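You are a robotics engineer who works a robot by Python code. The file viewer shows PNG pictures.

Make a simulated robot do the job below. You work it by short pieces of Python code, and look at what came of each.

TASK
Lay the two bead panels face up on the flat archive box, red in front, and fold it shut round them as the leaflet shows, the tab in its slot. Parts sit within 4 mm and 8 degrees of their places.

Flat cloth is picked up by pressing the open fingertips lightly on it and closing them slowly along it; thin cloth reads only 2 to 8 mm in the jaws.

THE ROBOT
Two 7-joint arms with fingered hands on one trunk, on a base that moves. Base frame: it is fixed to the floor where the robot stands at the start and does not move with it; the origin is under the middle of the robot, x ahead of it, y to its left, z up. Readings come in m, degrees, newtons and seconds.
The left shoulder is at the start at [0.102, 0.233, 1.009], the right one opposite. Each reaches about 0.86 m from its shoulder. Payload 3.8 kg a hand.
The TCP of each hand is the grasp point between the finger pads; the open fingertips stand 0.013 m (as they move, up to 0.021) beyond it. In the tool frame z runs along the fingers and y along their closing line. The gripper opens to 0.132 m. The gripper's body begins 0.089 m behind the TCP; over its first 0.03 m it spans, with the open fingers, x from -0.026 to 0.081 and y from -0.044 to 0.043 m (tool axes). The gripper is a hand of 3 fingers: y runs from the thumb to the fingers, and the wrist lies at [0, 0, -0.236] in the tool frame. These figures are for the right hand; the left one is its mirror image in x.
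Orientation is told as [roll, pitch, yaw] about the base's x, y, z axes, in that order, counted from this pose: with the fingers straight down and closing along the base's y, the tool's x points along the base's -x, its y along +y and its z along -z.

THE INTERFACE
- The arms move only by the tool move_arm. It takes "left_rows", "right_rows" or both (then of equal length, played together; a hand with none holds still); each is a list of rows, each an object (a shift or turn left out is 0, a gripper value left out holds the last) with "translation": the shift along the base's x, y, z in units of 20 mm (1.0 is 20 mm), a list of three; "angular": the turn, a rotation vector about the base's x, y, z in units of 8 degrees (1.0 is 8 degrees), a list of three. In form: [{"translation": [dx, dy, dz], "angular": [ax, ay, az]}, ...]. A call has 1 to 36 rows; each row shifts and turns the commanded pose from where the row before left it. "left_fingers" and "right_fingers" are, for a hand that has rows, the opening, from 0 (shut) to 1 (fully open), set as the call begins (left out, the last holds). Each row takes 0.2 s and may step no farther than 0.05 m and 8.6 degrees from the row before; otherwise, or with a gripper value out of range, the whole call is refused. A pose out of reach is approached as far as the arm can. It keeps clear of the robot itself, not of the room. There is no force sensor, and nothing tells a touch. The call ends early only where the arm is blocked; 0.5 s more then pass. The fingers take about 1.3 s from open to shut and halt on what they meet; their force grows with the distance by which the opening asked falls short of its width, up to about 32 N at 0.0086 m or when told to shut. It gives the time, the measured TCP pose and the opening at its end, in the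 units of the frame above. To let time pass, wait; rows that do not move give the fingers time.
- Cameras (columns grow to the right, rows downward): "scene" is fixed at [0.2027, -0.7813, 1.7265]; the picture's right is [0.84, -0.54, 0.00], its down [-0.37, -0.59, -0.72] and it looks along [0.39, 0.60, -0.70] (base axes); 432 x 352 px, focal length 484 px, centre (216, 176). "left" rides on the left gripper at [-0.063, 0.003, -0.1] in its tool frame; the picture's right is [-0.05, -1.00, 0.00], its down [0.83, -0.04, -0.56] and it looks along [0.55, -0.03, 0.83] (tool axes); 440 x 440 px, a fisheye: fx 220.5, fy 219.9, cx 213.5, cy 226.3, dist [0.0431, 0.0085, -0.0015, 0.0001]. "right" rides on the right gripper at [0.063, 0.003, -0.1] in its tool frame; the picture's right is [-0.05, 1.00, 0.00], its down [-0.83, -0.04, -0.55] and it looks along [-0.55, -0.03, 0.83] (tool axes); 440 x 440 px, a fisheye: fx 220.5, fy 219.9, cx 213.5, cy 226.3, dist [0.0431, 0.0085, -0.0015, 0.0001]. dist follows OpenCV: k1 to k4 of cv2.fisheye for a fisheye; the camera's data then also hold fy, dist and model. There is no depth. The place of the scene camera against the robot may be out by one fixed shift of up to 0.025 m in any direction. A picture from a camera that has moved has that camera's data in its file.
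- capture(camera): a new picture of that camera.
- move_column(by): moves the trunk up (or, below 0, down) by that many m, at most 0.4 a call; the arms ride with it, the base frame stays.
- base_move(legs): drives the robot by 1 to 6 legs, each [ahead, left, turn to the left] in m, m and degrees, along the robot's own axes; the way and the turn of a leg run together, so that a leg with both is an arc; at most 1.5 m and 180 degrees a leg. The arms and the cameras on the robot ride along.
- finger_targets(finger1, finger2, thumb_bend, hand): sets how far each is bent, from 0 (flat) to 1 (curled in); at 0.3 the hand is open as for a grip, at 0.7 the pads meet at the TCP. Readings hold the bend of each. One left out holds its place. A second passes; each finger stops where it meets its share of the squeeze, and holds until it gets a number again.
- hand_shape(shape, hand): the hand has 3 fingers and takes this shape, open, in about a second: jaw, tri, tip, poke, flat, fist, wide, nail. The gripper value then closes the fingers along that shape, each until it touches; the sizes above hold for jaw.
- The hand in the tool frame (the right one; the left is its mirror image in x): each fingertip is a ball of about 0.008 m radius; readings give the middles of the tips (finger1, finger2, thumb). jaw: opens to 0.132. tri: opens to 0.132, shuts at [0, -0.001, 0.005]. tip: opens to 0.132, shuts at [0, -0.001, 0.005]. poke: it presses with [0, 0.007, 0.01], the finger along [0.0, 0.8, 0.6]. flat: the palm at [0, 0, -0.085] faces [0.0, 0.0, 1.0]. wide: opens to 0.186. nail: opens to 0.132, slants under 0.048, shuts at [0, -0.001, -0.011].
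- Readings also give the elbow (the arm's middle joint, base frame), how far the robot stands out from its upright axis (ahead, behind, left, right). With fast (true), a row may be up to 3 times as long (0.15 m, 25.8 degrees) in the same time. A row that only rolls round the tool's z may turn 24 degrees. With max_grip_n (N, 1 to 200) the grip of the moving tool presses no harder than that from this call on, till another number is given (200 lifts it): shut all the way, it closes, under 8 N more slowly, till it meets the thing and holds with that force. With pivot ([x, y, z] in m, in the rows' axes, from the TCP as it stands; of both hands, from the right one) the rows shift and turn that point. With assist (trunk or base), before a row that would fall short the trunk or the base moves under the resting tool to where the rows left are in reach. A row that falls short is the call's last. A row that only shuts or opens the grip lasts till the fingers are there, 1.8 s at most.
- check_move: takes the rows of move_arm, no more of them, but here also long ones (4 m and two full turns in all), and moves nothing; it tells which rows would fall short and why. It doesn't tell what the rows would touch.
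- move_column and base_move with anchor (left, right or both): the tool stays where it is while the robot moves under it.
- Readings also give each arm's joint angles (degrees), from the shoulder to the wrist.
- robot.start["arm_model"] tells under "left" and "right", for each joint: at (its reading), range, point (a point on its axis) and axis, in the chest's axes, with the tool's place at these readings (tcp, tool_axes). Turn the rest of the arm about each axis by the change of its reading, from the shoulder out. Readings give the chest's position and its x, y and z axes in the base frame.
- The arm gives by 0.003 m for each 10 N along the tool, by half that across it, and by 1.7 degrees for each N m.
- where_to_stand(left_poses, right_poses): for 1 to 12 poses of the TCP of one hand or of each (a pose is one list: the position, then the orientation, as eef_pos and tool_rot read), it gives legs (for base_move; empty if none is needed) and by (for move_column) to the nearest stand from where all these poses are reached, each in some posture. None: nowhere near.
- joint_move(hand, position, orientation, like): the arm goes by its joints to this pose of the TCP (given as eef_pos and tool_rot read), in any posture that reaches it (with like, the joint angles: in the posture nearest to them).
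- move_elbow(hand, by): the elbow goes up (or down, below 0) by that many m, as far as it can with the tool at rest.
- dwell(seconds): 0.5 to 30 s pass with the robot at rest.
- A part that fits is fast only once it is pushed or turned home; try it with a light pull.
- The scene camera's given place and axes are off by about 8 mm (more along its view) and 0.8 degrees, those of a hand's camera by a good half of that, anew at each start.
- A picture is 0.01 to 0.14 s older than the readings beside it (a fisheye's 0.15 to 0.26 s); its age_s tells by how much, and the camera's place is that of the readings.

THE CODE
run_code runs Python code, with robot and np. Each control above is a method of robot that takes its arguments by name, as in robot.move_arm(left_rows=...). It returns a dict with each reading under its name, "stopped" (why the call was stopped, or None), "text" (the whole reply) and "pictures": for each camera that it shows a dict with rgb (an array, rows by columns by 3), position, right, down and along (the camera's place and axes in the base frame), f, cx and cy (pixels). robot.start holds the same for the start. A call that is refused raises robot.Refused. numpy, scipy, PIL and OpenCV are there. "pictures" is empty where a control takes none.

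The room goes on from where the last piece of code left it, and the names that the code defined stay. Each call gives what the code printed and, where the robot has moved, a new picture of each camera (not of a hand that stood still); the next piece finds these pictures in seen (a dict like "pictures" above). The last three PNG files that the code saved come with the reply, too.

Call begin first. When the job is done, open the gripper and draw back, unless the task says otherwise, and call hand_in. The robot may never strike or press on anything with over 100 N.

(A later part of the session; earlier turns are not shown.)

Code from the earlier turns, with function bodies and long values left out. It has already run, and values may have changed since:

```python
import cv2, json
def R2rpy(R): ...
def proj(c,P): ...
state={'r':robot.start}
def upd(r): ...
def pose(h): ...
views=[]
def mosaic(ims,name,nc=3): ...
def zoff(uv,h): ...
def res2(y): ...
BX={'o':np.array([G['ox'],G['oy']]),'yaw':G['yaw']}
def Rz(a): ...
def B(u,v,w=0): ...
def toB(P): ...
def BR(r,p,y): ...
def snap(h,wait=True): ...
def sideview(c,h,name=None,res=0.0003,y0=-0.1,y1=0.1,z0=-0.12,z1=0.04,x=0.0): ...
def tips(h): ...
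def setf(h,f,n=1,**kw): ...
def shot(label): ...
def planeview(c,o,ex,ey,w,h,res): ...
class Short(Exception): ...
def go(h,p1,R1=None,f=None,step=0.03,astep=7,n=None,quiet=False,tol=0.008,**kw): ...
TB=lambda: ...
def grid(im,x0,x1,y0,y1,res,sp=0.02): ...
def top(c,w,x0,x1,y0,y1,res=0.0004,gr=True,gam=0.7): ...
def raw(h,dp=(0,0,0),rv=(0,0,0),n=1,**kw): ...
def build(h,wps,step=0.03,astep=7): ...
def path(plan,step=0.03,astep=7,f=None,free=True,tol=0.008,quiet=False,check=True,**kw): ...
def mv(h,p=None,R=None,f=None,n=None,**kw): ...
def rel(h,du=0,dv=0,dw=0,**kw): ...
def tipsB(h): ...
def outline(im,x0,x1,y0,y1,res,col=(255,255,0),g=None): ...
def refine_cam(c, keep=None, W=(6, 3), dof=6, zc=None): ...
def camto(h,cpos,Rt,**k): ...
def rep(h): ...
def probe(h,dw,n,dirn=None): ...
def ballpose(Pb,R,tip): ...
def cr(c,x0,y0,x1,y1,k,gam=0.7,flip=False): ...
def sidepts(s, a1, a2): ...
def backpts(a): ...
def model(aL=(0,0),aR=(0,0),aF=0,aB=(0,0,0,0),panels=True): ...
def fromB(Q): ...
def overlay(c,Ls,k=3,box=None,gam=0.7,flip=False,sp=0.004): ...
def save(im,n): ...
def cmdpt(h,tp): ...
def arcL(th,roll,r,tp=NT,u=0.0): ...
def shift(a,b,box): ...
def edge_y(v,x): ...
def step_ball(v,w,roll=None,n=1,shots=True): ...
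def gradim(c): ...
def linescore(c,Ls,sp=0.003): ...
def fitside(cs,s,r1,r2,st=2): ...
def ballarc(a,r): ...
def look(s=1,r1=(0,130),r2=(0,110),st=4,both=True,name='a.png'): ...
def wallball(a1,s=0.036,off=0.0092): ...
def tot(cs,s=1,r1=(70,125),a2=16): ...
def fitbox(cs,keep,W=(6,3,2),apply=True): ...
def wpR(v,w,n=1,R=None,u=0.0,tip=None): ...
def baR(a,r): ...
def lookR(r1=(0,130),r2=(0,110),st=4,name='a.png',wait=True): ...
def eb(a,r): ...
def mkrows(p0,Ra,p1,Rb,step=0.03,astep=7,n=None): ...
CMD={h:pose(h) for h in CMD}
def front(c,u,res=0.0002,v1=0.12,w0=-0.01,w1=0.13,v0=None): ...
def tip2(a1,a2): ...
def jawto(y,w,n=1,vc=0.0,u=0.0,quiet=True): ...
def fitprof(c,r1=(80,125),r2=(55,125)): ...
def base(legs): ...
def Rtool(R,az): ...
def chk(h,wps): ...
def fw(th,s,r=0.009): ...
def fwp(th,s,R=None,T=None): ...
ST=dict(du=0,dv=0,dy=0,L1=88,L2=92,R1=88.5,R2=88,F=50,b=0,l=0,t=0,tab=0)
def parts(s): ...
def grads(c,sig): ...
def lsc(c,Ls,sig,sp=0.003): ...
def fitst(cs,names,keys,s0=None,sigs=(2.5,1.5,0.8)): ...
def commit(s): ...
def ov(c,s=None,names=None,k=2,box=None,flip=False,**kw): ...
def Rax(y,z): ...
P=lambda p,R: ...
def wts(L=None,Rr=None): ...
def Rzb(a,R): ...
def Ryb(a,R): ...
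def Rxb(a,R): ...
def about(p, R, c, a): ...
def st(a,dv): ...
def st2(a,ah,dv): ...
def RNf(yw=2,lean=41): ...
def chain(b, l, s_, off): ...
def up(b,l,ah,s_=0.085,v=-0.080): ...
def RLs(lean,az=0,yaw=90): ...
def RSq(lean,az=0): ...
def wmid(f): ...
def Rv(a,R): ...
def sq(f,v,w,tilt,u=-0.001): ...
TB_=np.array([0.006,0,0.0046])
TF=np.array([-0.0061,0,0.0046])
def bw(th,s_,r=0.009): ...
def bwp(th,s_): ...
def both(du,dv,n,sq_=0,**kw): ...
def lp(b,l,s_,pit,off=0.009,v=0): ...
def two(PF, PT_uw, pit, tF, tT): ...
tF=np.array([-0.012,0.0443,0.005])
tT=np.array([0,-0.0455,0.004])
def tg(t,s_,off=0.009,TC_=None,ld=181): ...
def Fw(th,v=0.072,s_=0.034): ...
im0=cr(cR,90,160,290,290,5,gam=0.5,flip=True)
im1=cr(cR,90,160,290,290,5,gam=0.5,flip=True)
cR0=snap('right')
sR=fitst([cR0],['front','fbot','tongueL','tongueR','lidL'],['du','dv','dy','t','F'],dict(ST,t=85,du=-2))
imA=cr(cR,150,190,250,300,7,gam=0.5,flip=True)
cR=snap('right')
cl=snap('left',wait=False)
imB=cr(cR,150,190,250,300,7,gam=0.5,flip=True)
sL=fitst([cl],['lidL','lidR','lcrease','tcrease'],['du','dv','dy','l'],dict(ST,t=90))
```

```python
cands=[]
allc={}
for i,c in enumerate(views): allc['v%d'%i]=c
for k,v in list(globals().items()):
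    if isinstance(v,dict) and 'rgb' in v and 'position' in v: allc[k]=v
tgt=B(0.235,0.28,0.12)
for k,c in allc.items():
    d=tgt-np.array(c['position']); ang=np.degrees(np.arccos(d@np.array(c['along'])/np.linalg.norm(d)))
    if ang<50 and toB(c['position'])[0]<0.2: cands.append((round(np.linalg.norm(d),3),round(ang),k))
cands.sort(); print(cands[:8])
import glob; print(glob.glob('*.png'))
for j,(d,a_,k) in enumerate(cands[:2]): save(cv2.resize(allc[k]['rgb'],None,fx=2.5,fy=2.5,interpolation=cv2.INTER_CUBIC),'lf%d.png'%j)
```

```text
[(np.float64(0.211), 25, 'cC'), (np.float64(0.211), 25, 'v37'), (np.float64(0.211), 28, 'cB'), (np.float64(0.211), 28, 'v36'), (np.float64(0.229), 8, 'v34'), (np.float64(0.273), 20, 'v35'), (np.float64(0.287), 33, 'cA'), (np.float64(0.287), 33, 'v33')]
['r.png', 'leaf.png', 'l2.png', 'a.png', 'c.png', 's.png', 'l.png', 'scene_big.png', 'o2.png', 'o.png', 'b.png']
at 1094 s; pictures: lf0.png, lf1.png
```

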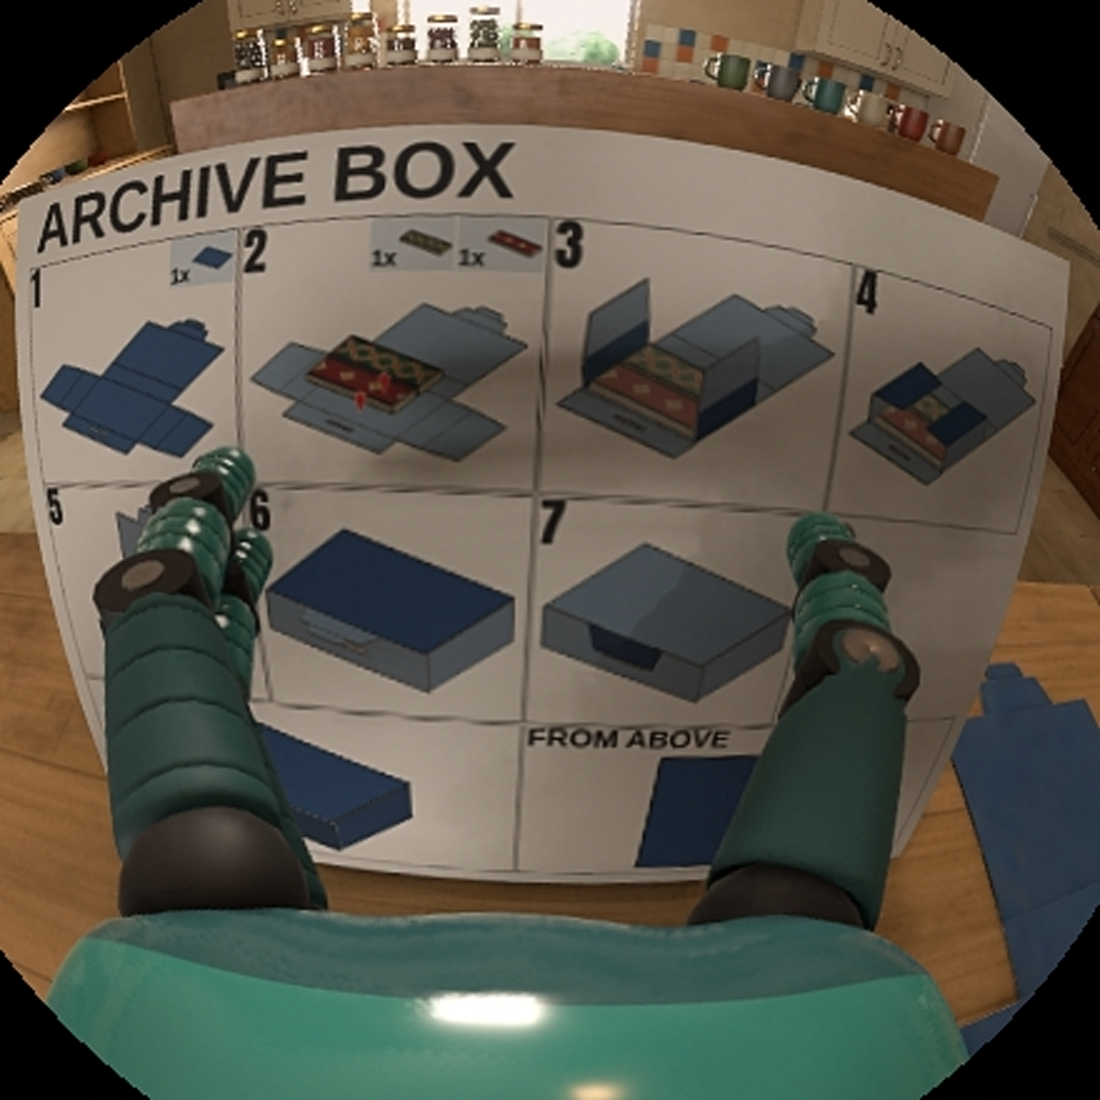

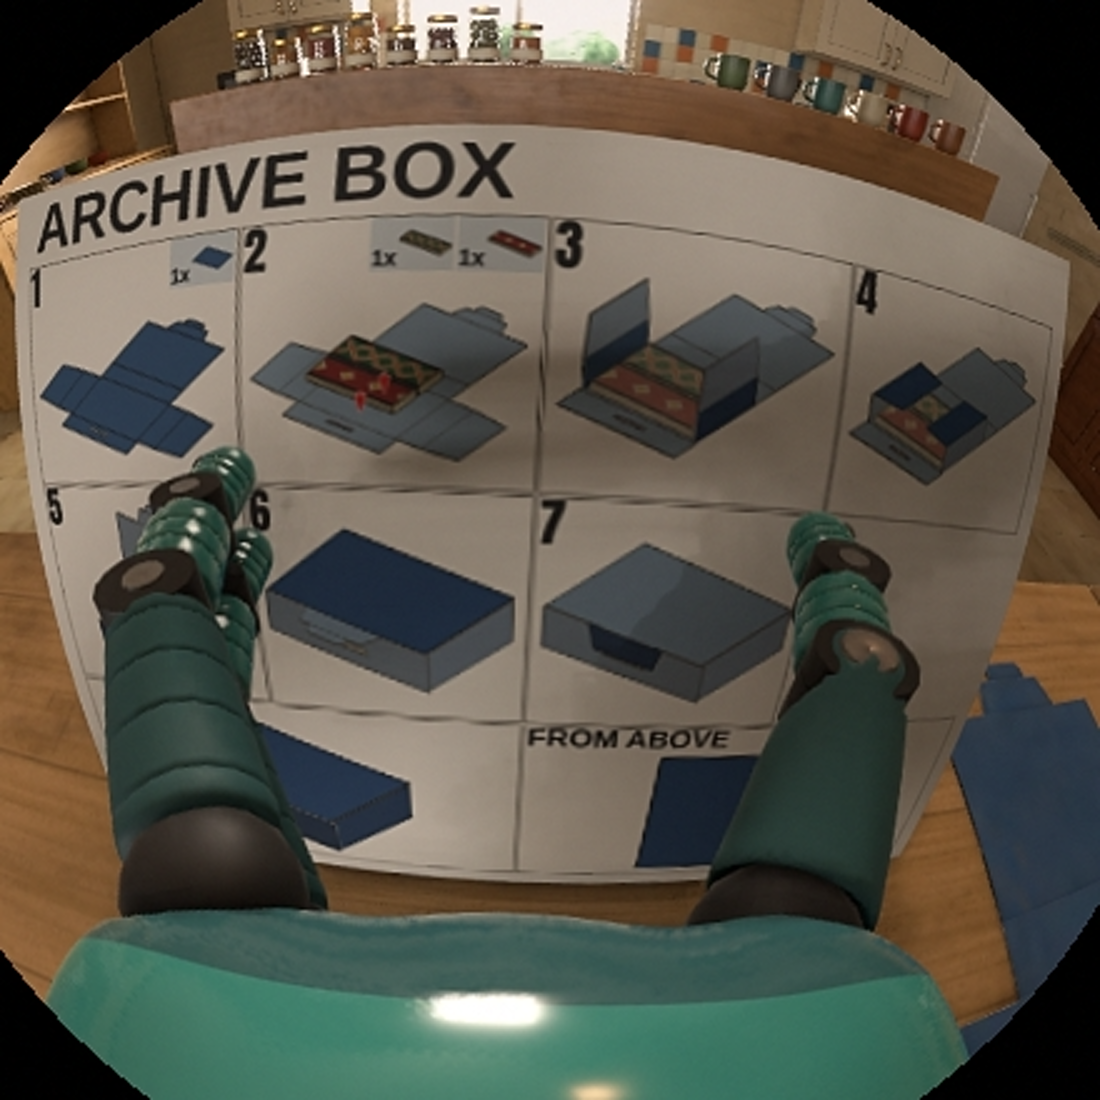

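```python
ims=[]
for k in ('cC','cB'):
    c=allc[k]; print(k,c.get('hand'),(toB(c['position'])*1000).round(),R2rpy(pose('left')[1]).round() if 0 else c['read'][c['hand']+'_tool_rot'],(toB(c['read'][c['hand']+'_eef_pos'])*1000).round())
c=allc['cC']; save(cr(c,100,200,330,290,7,gam=0.55),'lf0.png')
save(cv2.resize(allc['cB']['rgb'],None,fx=2.5,fy=2.5,interpolation=cv2.INTER_CUBIC),'lf1.png')
save(cv2.resize(allc['v34']['rgb'],None,fx=2.5,fy=2.5,interpolation=cv2.INTER_CUBIC),'lf2.png')
```

```text
cC left [135. 373. 280.] [-0.4, -74.6, 9.4] [223. 368. 190.]
cB left [136. 382. 276.] [-0.3, -75.3, 9.3] [225. 379. 186.]
at 1094 s; pictures: lf0.png, lf1.png, lf2.png
```

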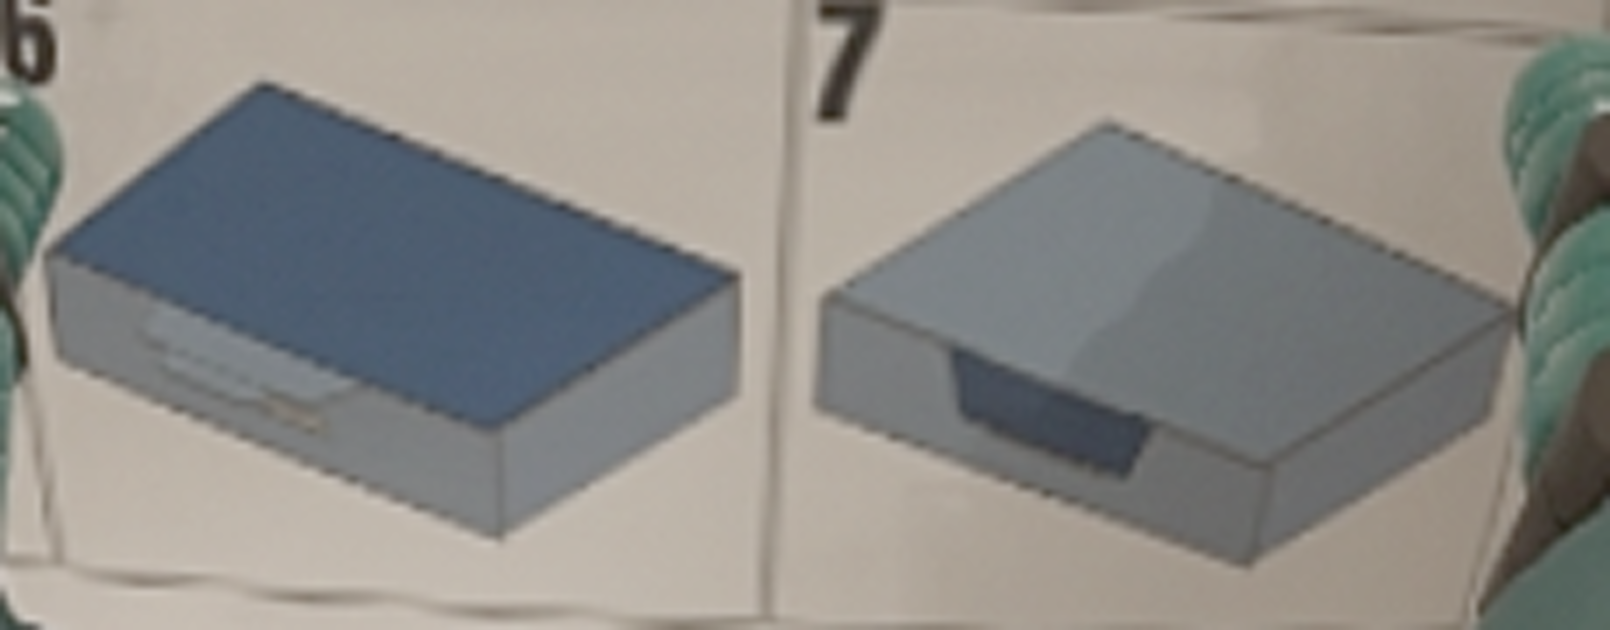

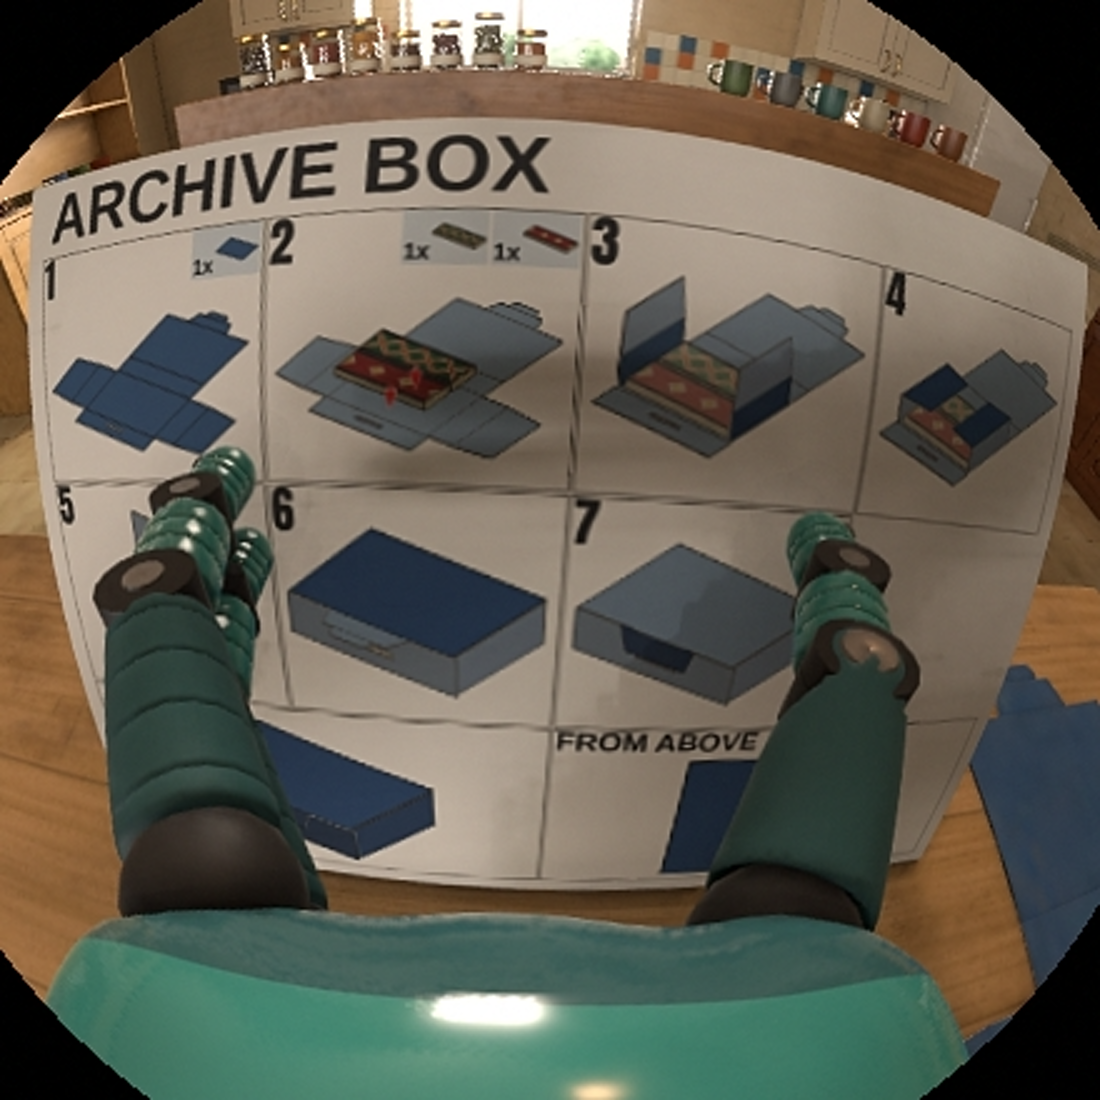

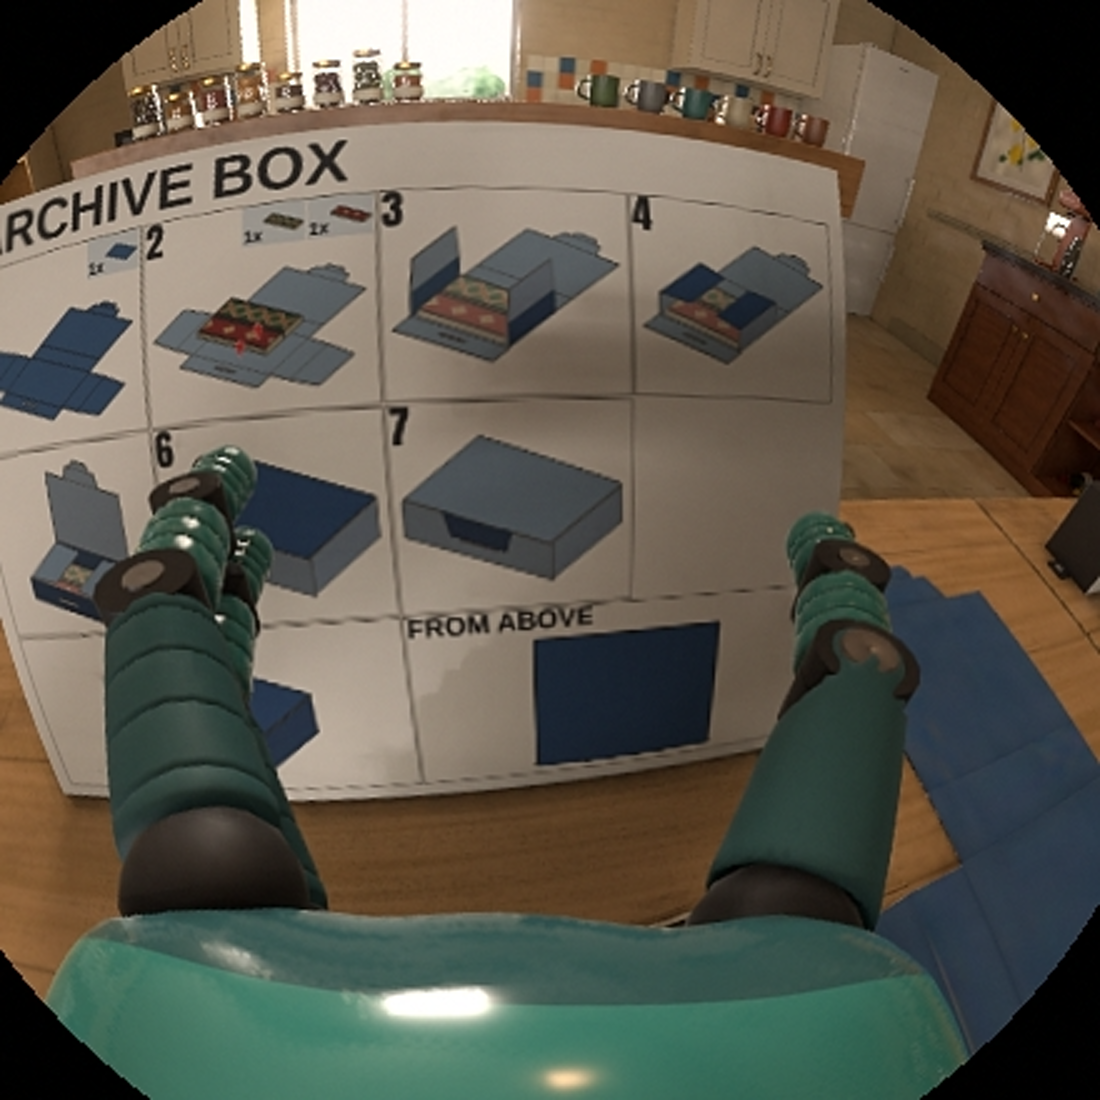

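```python
commit(dict(ST,du=0,dv=0,dy=0.1,t=92,F=89))
RB=Rzb(-5.1,BR(0,4,0)); RF=Rtool(BR(0,-33,0),-5.3)
mv('left',ballpose(B(0.095,0,0.085),RB,TB_),RB)
mv('left',ballpose(B(0.086,0,0.034),RB,TB_),RB,step=0.012)
mv('right',B(-0.135,-0.11,0.07),BR(0,-10,40))
setf('right',0.85,n=2)
mv('right',B(-0.13,-0.02,0.05),BR(0,-16,0))
mv('right',ballpose(B(-0.088,0,0.034),RF,TF),RF)
cR0=snap('right')
path({'left':[(bwp(86,0.033),RB,3),(bwp(90,0.033),RB,2)],'right':[(fwp(86,0.033),RF,3),(fwp(90,0.033),RF,2)]},free=False)
both(0,0,1,sq_=0.0015)
upd(robot.dwell(seconds=2))
cR=snap('right'); cl=snap('left',wait=False)
mosaic([cr(cR0,110,160,310,290,5,gam=0.5,flip=True),cr(cR,110,160,310,290,5,gam=0.5,flip=True)],'r.png',1)
```

```text
left B [102.7  -1.9  87.1] [-0.1  4.2 -5.4] gap 0.1146 err [ 1.4 -1.3 -2.1] [-0.1  0.2 -0.3] elb [-95. 203. 310.]
left B [93.6 -0.4 38.1] [-0.1  4.1 -5.2] gap 0.1146 err [ 1.3  0.2 -0.1] [-0.1  0.1 -0.1] elb [-96. 216. 281.]
right B [-133.5 -109.6   69.7] [-0.2 -9.8 40. ] gap 0.1309 err [ 1.5  0.4 -0.3] [-0.3  0.  -0. ] elb [-169. -403.  437.]
right B [-129.5  -19.1   50.6] [ -0.1 -16.2  -0.2] gap 0.1111 err [0.5 0.9 0.6] [-0.1 -0.2 -0.2] elb [-114. -269.  416.]
right B [-96.5   0.   33.9] [ -3.5 -32.5   6.2] gap 0.1111 err [-0.9  0.6 -0.6] [-0.1  0.3 -0.1] elb [-113. -212.  409.]
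left B [80.6 -0.1 37. ] [-0.1  4.1 -5. ] gap 0.1155 err [-0.7  0.4 -1.2] [-0.1  0.1  0.1] elb [-98. 226. 284.]
right B [-83.1  -0.3  34. ] [ -3.  -32.8   6.2] gap 0.111 err [-1.7  0.3 -0.5] [0.4 0.1 0.1] elb [-113. -223.  408.]
left B [81.5  0.3 38.1] [-0.1  3.9 -4.7] gap 0.1155 err [ 1.7  0.9 -0.1] [-0.1 -0.1  0.4] elb [-97. 229. 284.]
right B [-81.4   0.6  33.9] [ -3.2 -32.7   5.8] gap 0.111 err [-1.5  1.2 -0.6] [ 0.2  0.2 -0.4] elb [-113. -223.  408.]
at 1108 s; pictures: scene, right, left, r.png
```

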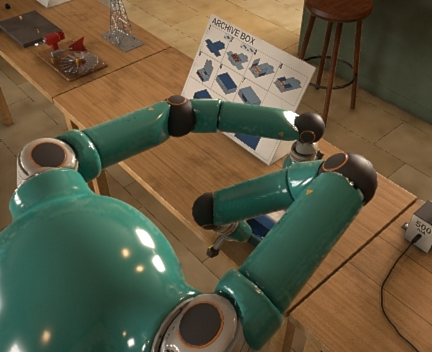

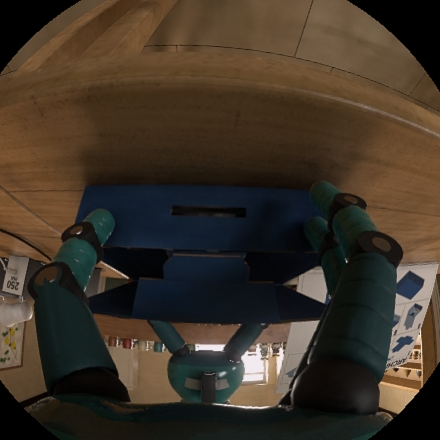

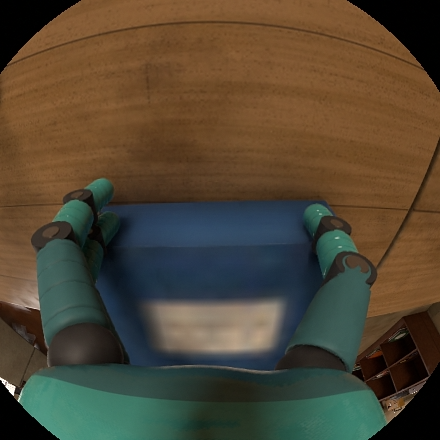

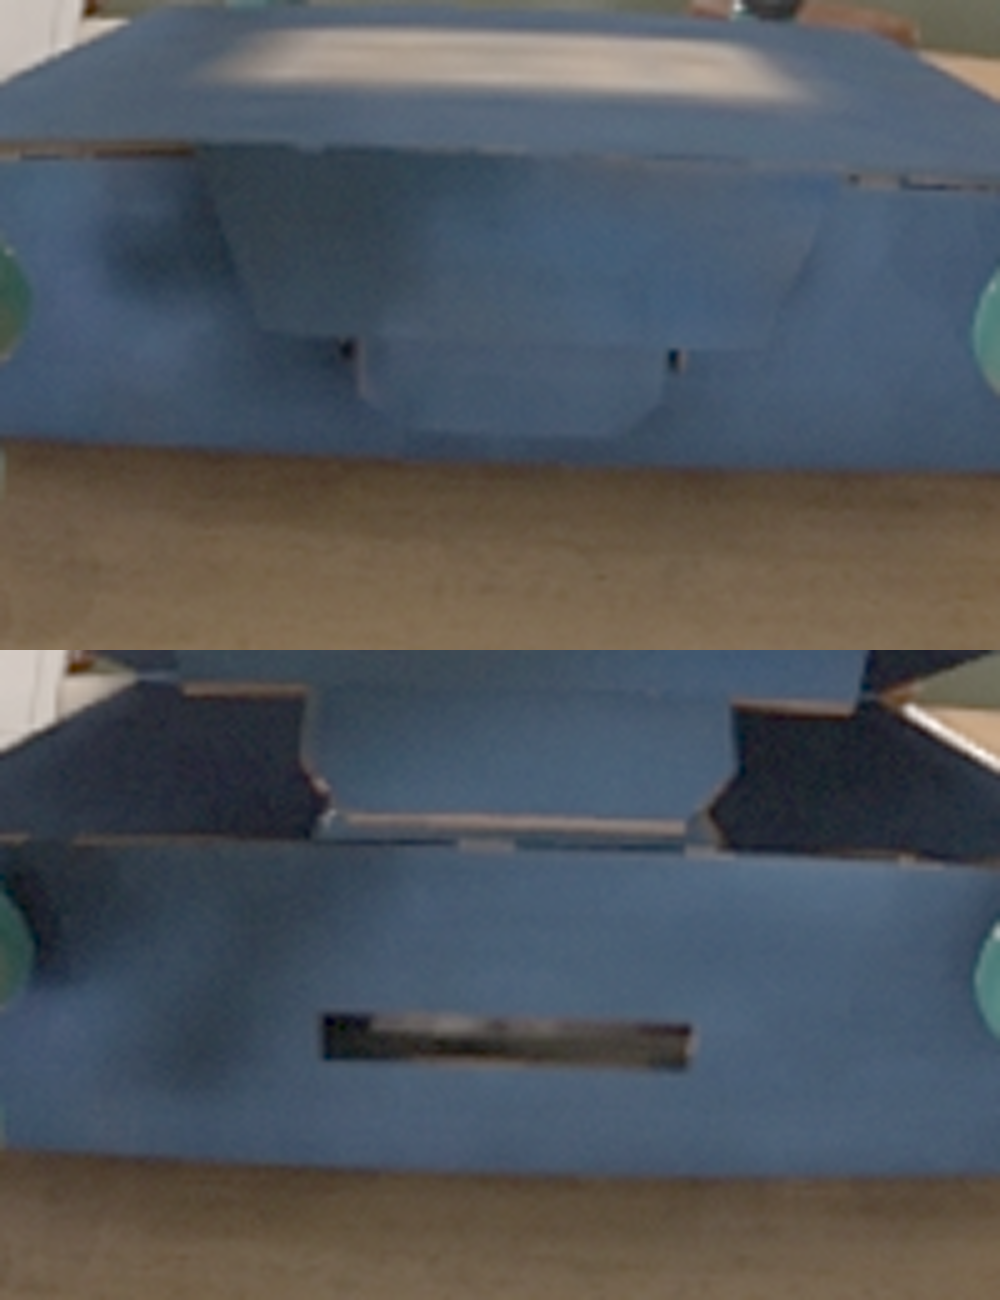

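```python
sR=fitst([cR],['front','fbot','slot','tongueL','tongueR','tab','lidL','lidR','tcrease'],['du','dv','dy','l','t','tab'],dict(ST,l=70,t=88,du=-2,tab=0))
imA=ov(cR,sR,['front','slot','tongueL','tongueR','tab','lidL','lidR'])
N=6
path({'left':[(bwp(90-(90-58)*i/N,0.033+0.003*i/N),RB,1) for i in range(1,N+1)],'right':[(fwp(90-(90-60)*i/N,0.033+0.003*i/N),RF,1) for i in range(1,N+1)]},free=False)
path({'left':[(CMD['left'][0]+Rz(BX['yaw'])@[0.012,0,0.0],None,2)],'right':[(CMD['right'][0]+Rz(BX['yaw'])@[-0.02,0,0.045],None,3)]})
cR=snap('right'); cl=snap('left',wait=False)
s1=fitst([cR],['front','fbot','slot','tongueL','tongueR','tab','lidL','lidR','tcrease'],['du','dv','dy','b','l','t','tab','F'],dict(sR,b=68,l=70,F=70))
mosaic([imA,ov(cR,s1,['front','slot','tongueL','tongueR','tab','lidL','lidR'])],'r.png',2)
```

```text
{'du': -3.1, 'dv': -1.6, 'dy': 0.9, 'l': 74.7, 't': 70.2, 'tab': -4.6}
left B [97.6 -0.9 31.1] [ 0.   3.9 -5. ] gap 0.115 err [-1.3 -0.4  0.2] [-0.  -0.1  0.1] elb [-96. 211. 283.]
right B [-97.4   0.8  28.2] [ -3.1 -32.9   6.2] gap 0.1127 err [ 0.8  1.4 -0. ] [ 0.3 -0.   0.1] elb [-108. -217.  401.]
left B [109.5  -1.1  31. ] [ 0.   3.9 -5. ] gap 0.115 err [-1.5 -0.5  0.1] [-0.  -0.1  0.1] elb [-98. 193. 283.]
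right B [-118.3   -0.9   73.8] [ -3.1 -32.9   6.3] gap 0.1127 err [-0.1 -0.4  0.6] [ 0.3 -0.   0.2] elb [-119. -219.  435.]
{'du': -3.8, 'dv': -1.1, 'dy': 0.5, 'b': 66.4, 'l': 78.2, 't': 72.1, 'tab': -13.3, 'F': 71.0}
at 1111 s; pictures: scene, right, left, r.png
```

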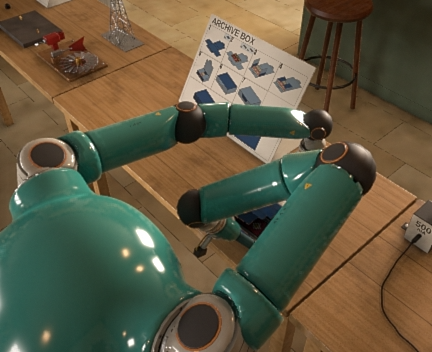

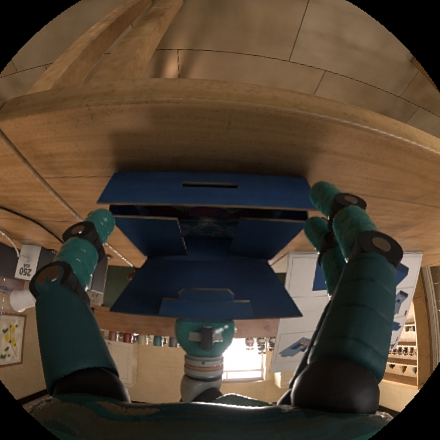

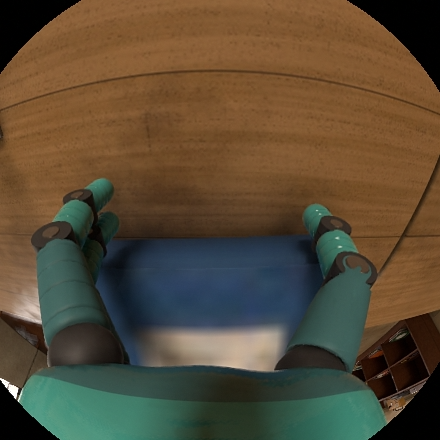

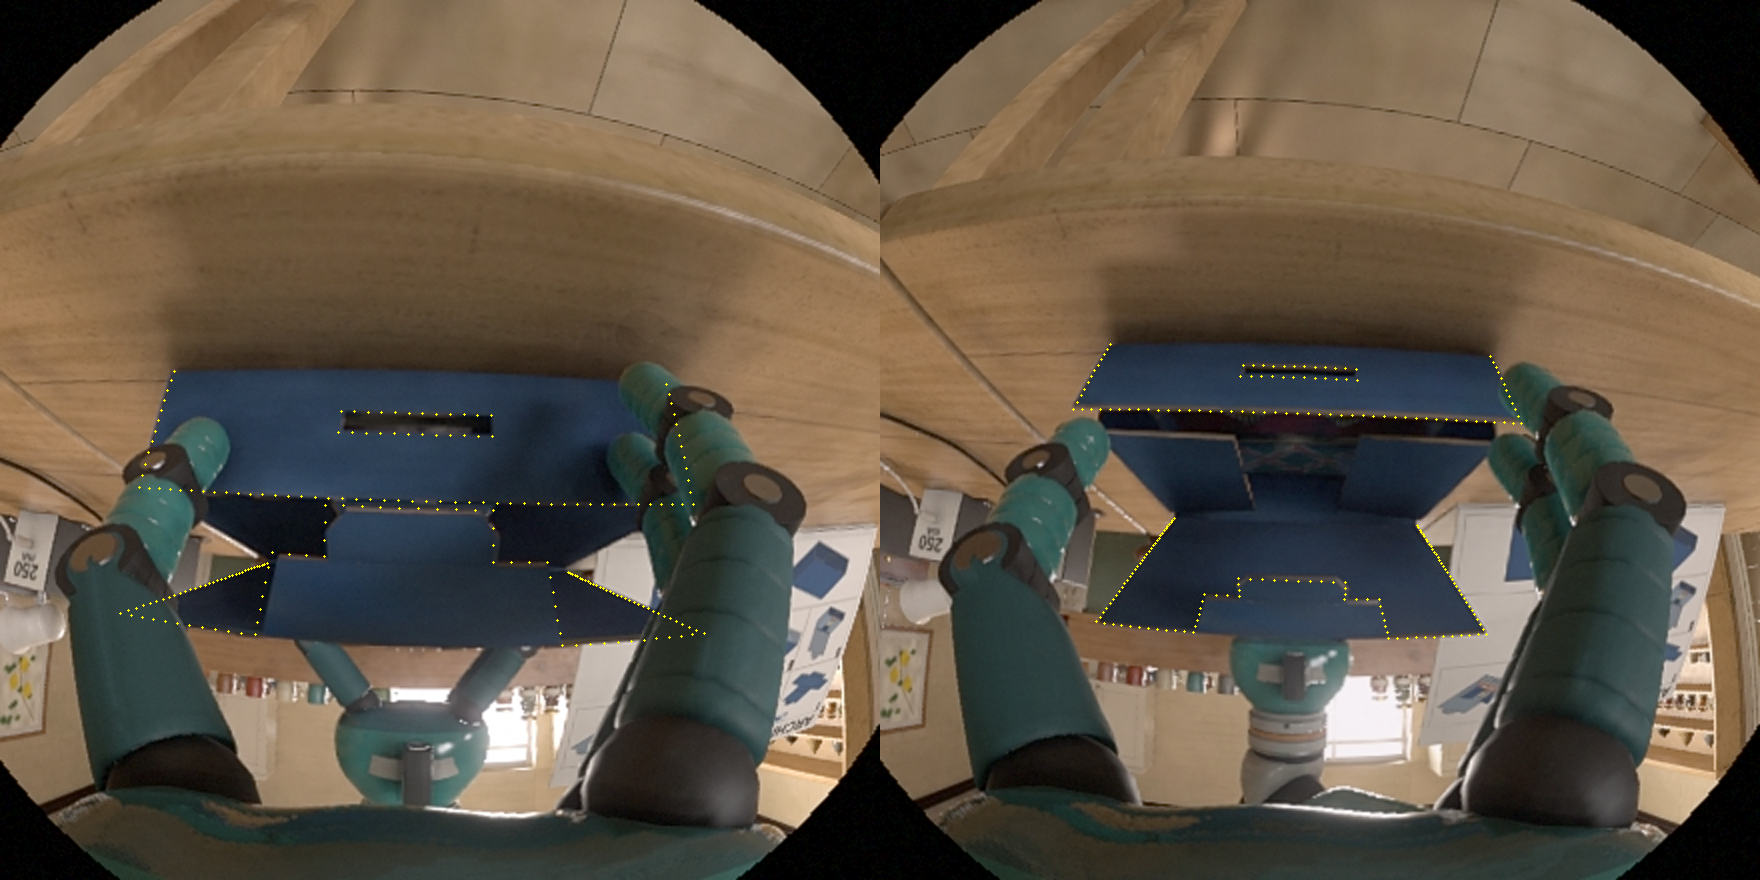

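```python
commit(dict(s1,du=-1,dv=-0.5,dy=0.2,b=67,l=77,tab=-3))
mv('left',B(0.125,0,0.13),BR(0,0,0),f=0.4)
mv('left',B(0.10,0.18,0.14),BR(0,0,0))
mv('left',B(0.0,0.19,0.14),Rxb(-10,BR(0,0,-30)))
mv('left',B(-0.02,0.17,0.12),RSq(45))
setf('left',1.0,n=2)
def RP(ydeg): # right hand, closing line (thumb->fingers) at angle ydeg in the u-w plane
    return Ryb(-ydeg,BR(0,0,-90))
print((np.array([RP(24)[:,i]@Rz(BX['yaw']) for i in range(3)])).round(2))
mv('right',B(-0.115,-0.02,0.13),BR(0,-15,0),f=0.4)
print(chk('right',[(B(-0.085,-0.01,0.16),Ryb(-15,BR(0,0,-45))),(B(-0.06,0,0.16),RP(24)),(B(-0.04,0,0.115),RP(24)),(B(-0.035,0,0.113),RP(62))])[:400])
print(chk('left',[(B(-0.035,0.14,0.09),RSq(70))])[:200])
```

```text
left B [124.5   0.4 130.4] [-0.1 -0.2  0. ] gap 0.06 err [-0.5  0.4  0.4] [-0.1 -0.2  0. ] elb [-93. 204. 336.]
left B [100.  182.  141.2] [-0.1 -0.2  0. ] gap 0.052 err [0.  2.  1.2] [-0.1 -0.2  0. ] elb [-127.  373.  336.]
left B [ -0.2 190.9 140.1] [ -8.6  -5.1 -29.7] gap 0.0516 err [-0.2  0.9  0.1] [ 0.  -0.1 -0.1] elb [-187.  461.  329.]
left B [-19.9 169.7 119.3] [  0.  -45.2 -90.1] gap 0.0516 err [ 0.1 -0.3 -0.7] [-0.2  0.  -0.1] elb [-261.  512.  283.]
[[-0.    1.   -0.  ]
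 [ 0.91  0.    0.41]
 [ 0.41  0.   -0.91]]
right B [-115.2  -21.6  130.5] [ -0.  -15.    0.1] gap 0.068 err [-0.2 -1.6  0.5] [-0.  -0.   0.1] elb [-137. -298.  467.]
every row is in reach
right fingertips at the last pose, as now bent (base frame): [[0.718, -0.191, 0.903], [0.723, -0.214, 0.902], [0.684, -0.21, 0.835]]
every row is in reach
left fingertips at the last pose, as now bent (base frame): [[0.746, -0.066, 0.86], [0.745, -0.058, 0.837], [0.599, -0.09, 0.848]]
at 1121 s; pictures: scene, right, left
```

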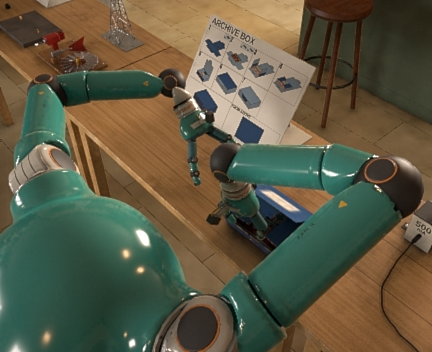

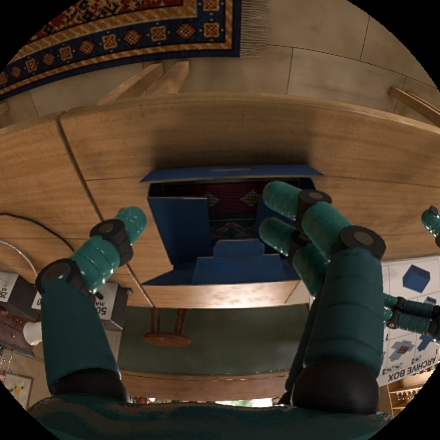

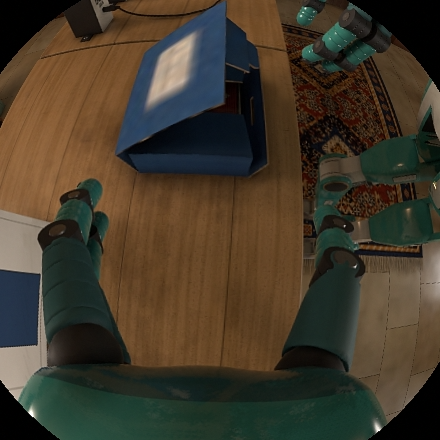

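```python
mv('left',B(-0.04,0.125,0.065),RSq(78))
mv('right',B(-0.095,-0.01,0.165),Ryb(-15,BR(0,0,-45)))
mv('right',B(-0.066,0,0.16),RP(24))
setf('right',0.42,n=3); print((tips('right')*1000).round(1), state['r']['right_finger_gap'])
cl=snap('left'); cR=snap('right',wait=False)
nmL=['front','backL','lidL','lidR','tongueL','tongueR','tab','Lwbot','Lwf']
s=fitst([cl],nmL,['du','dv','dy','b','l','t','tab','F'])
sR=fitst([cR],['front','lidL','lidR','tongueL','tongueR','tab','tcrease'],['du','dv','dy','b','l','t','tab','F'],s)
mosaic([ov(cl,s,nmL),ov(cR,sR,nmL)],'r.png',2)
uv=proj(cl,B(-0.04,0,0.11)[None])[0].astype(int); save(cr(cl,uv[0]-50,max(0,uv[1]-40),uv[0]+50,uv[1]+40,9),'l.png')
```

```text
left B [-39.7 123.5  63.4] [  0.2 -78.1 -90.2] gap 0.1319 err [ 0.3 -1.5 -1.6] [-0.1 -0.   0. ] elb [-316.  477.  128.]
right B [-95.7  -9.4 164.7] [ 10.6 -10.7 -46. ] gap 0.0516 err [-0.7  0.6 -0.3] [-0.2 -0.  -0. ] elb [-147. -295.  483.]
right B [-67.6   0.5 160.2] [ 23.8   0.1 -90.2] gap 0.0516 err [-1.6  0.5  0.2] [ 0.1  0.2 -0.2] elb [-142. -279.  483.]
[[ 11.8  34.4   4.3]
 [-12.2  35.7   5. ]
 [  0.1 -37.2   5.1]] 0.0551
{'du': 0.4, 'dv': 2.2, 'dy': 0.3, 'b': 68.7, 'l': 76.4, 't': 64.5, 'tab': 3.5, 'F': 71.2}
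{'du': 2.0, 'dv': -1.3, 'dy': 0.0, 'b': 68.3, 'l': 77.0, 't': 63.6, 'tab': 4.7, 'F': 70.6}
at 1127 s; pictures: scene, right, left, r.png, l.png
```

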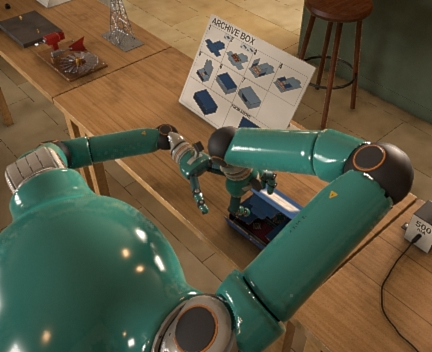

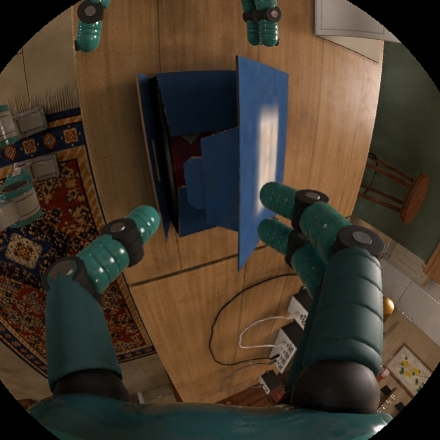

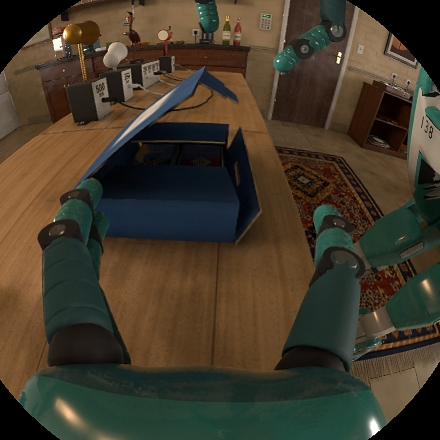

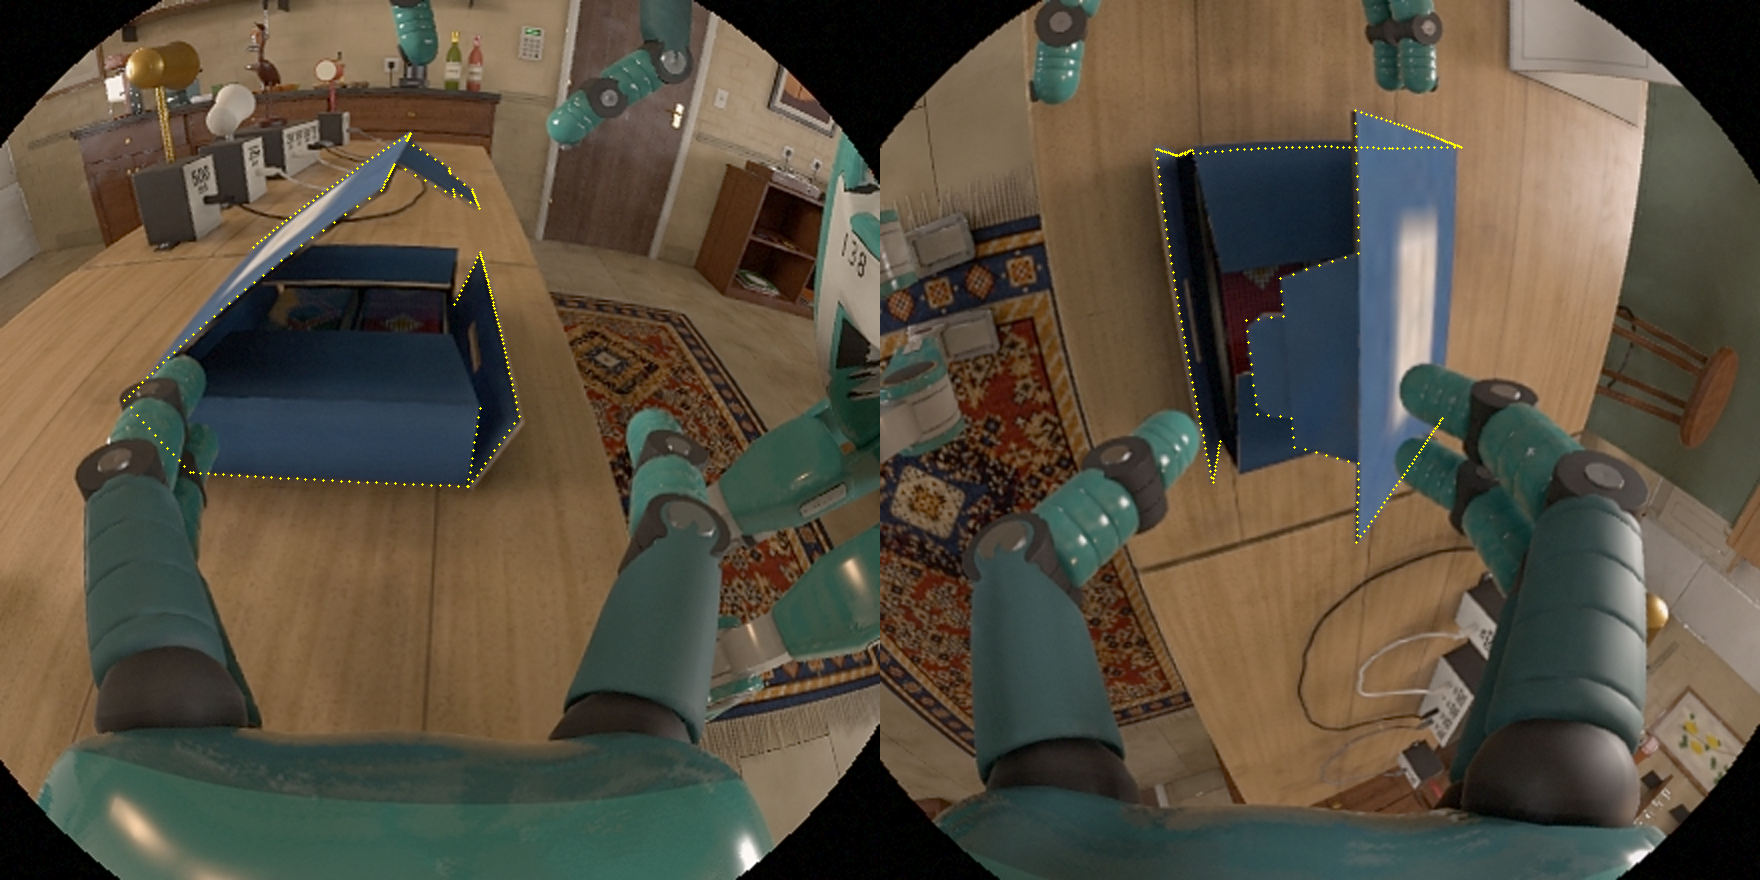

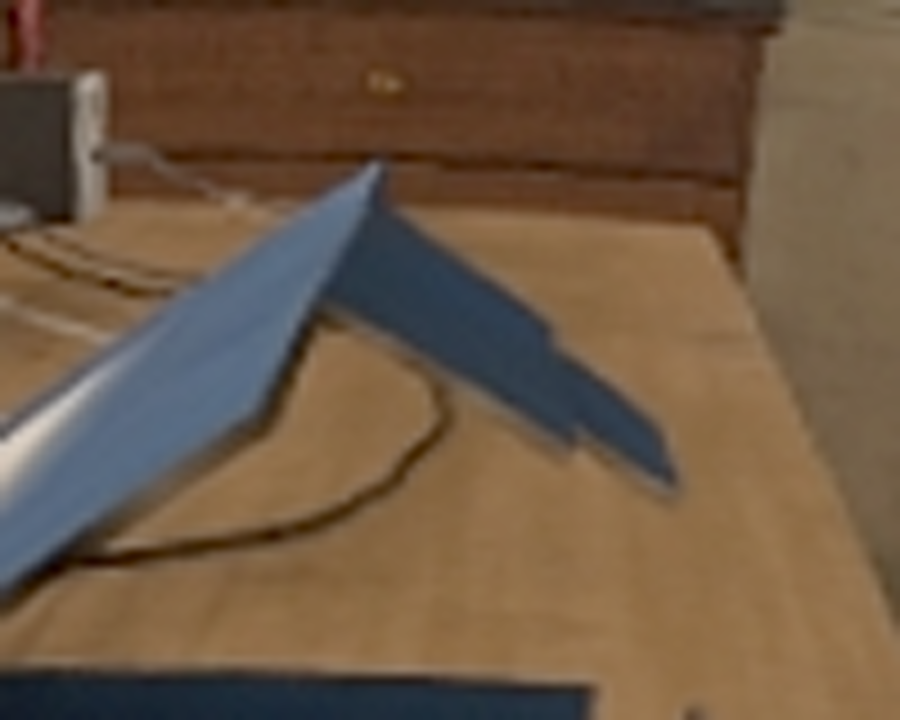

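```python
commit(dict(s,du=1,dv=0.5,dy=0.2,b=68.5,l=76.7,t=64,tab=4))
def dirv(a_): return np.array([np.cos(np.radians(a_)),np.sin(np.radians(a_))])
def prof(s_):
    ps=backpts((s_['b'],s_['l'],s_['t'],s_['tab'])); o=np.array([s_['du']/1000,0]); return [p+o for p in ps]
def Fy(f): return 0.008+0.066*f
def pinch(Fc,ydeg,f):
    R=RP(ydeg); return ballpose(B(Fc[0],0,Fc[1]),R,[0,Fy(f),0.0048]),R
def setup(s_,X=-0.009,lift=0):
    ps=prof(s_); ld=s_['b']+s_['l']; Fc=ps[2]+X*dirv(ld)+(0.009+lift)*dirv(ld-90)
    con=ps[2]+X*dirv(ld); d=con-ps[4]; yd=np.degrees(np.arctan2(d[1],d[0])); Tc=ps[4]-0.0083*dirv(yd)
    d=Fc-Tc; return Fc,np.degrees(np.arctan2(d[1],d[0])),np.linalg.norm(d)
Fc,yd,D=setup(ST,lift=0.006); print(Fc,yd,D)
setf('right',0.47,n=2)
mv('right',*pinch(Fc,yd,0.47),step=0.01)
s2=dict(ST,b=72.5,l=80.5)
Fc,yd,D=setup(s2); print(Fc,yd,D)
Fc0,yd0,_=setup(ST)
path({'right':[pinch(Fc0,yd0,0.47)+(2,),pinch(Fc,yd,0.47)+(5,)]},free=False)
def look(s0,keys=('du','dv','b','l','t','tab'),name='r.png'):
    cl=snap('left'); cR=snap('right',wait=False)
    sL=fitst([cl],nmL,list(keys),s0)
    nmR=['front','lidL','lidR','tongueL','tongueR','tab','tcrease']
    sR=fitst([cR],nmR,list(keys),sL)
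    tb=tipsB('right'); ps=prof(sL); ld=sL['b']+sL['l']; A=np.stack([dirv(ld),dirv(ld+90)])
    print('lid frame: F',((tb[:2,[0,2]].mean(0)-ps[2])@A.T*1000).round(1),'T',((tb[2,[0,2]]-ps[2])@A.T*1000).round(1),'tip',((ps[4]-ps[2])@A.T*1000).round(1),'gap',state['r']['right_finger_gap'])
    uv=proj(cl,B(ps[3][0],0,ps[3][1])[None])[0].astype(int); y0=max(0,uv[1]-50); bx=(uv[0]-55,y0,uv[0]+55,y0+100)
    uv=proj(cR,B(ps[3][0],0,ps[3][1])[None])[0].astype(int); x0=max(0,uv[0]-110); y1=max(0,uv[1]-100); b2=(x0,y1,x0+220,y1+200)
    mosaic([cr(cl,*bx,8),ov(cR,sR,nmR,k=4,box=b2)],name,2)
    return sL,sR
sL,sR=look(s2)
```

```text
[-0.012   0.1294] 27.59202265979367 0.06601424255098819
right B [-49.3   0.4 115.4] [ 27.3   0.  -89.9] gap 0.0615 err [-0.4  0.4 -0.2] [-0.   0.3  0.1] elb [-130. -264.  457.]
[-0.0284  0.1115] 32.769166652235384 0.060761061783868746
right B [-63.6   1.4  94.1] [ 32.7   0.  -89.8] gap 0.0615 err [ 0.2  1.4 -0.3] [-0.   0.1  0.2] elb [-124. -248.  444.]
{'du': -0.6, 'dv': 1.5, 'b': 75.0, 'l': 77.7, 't': 69.3, 'tab': -1.9}
{'du': 0.5, 'dv': -3.1, 'b': 72.4, 'l': 80.7, 't': 68.1, 'tab': -13.8}
lid frame: F [-12.1  -9.1] T [27.9 59.4] tip [14.7 37.6] gap 0.0615
at 1132 s; pictures: scene, right, r.png
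```

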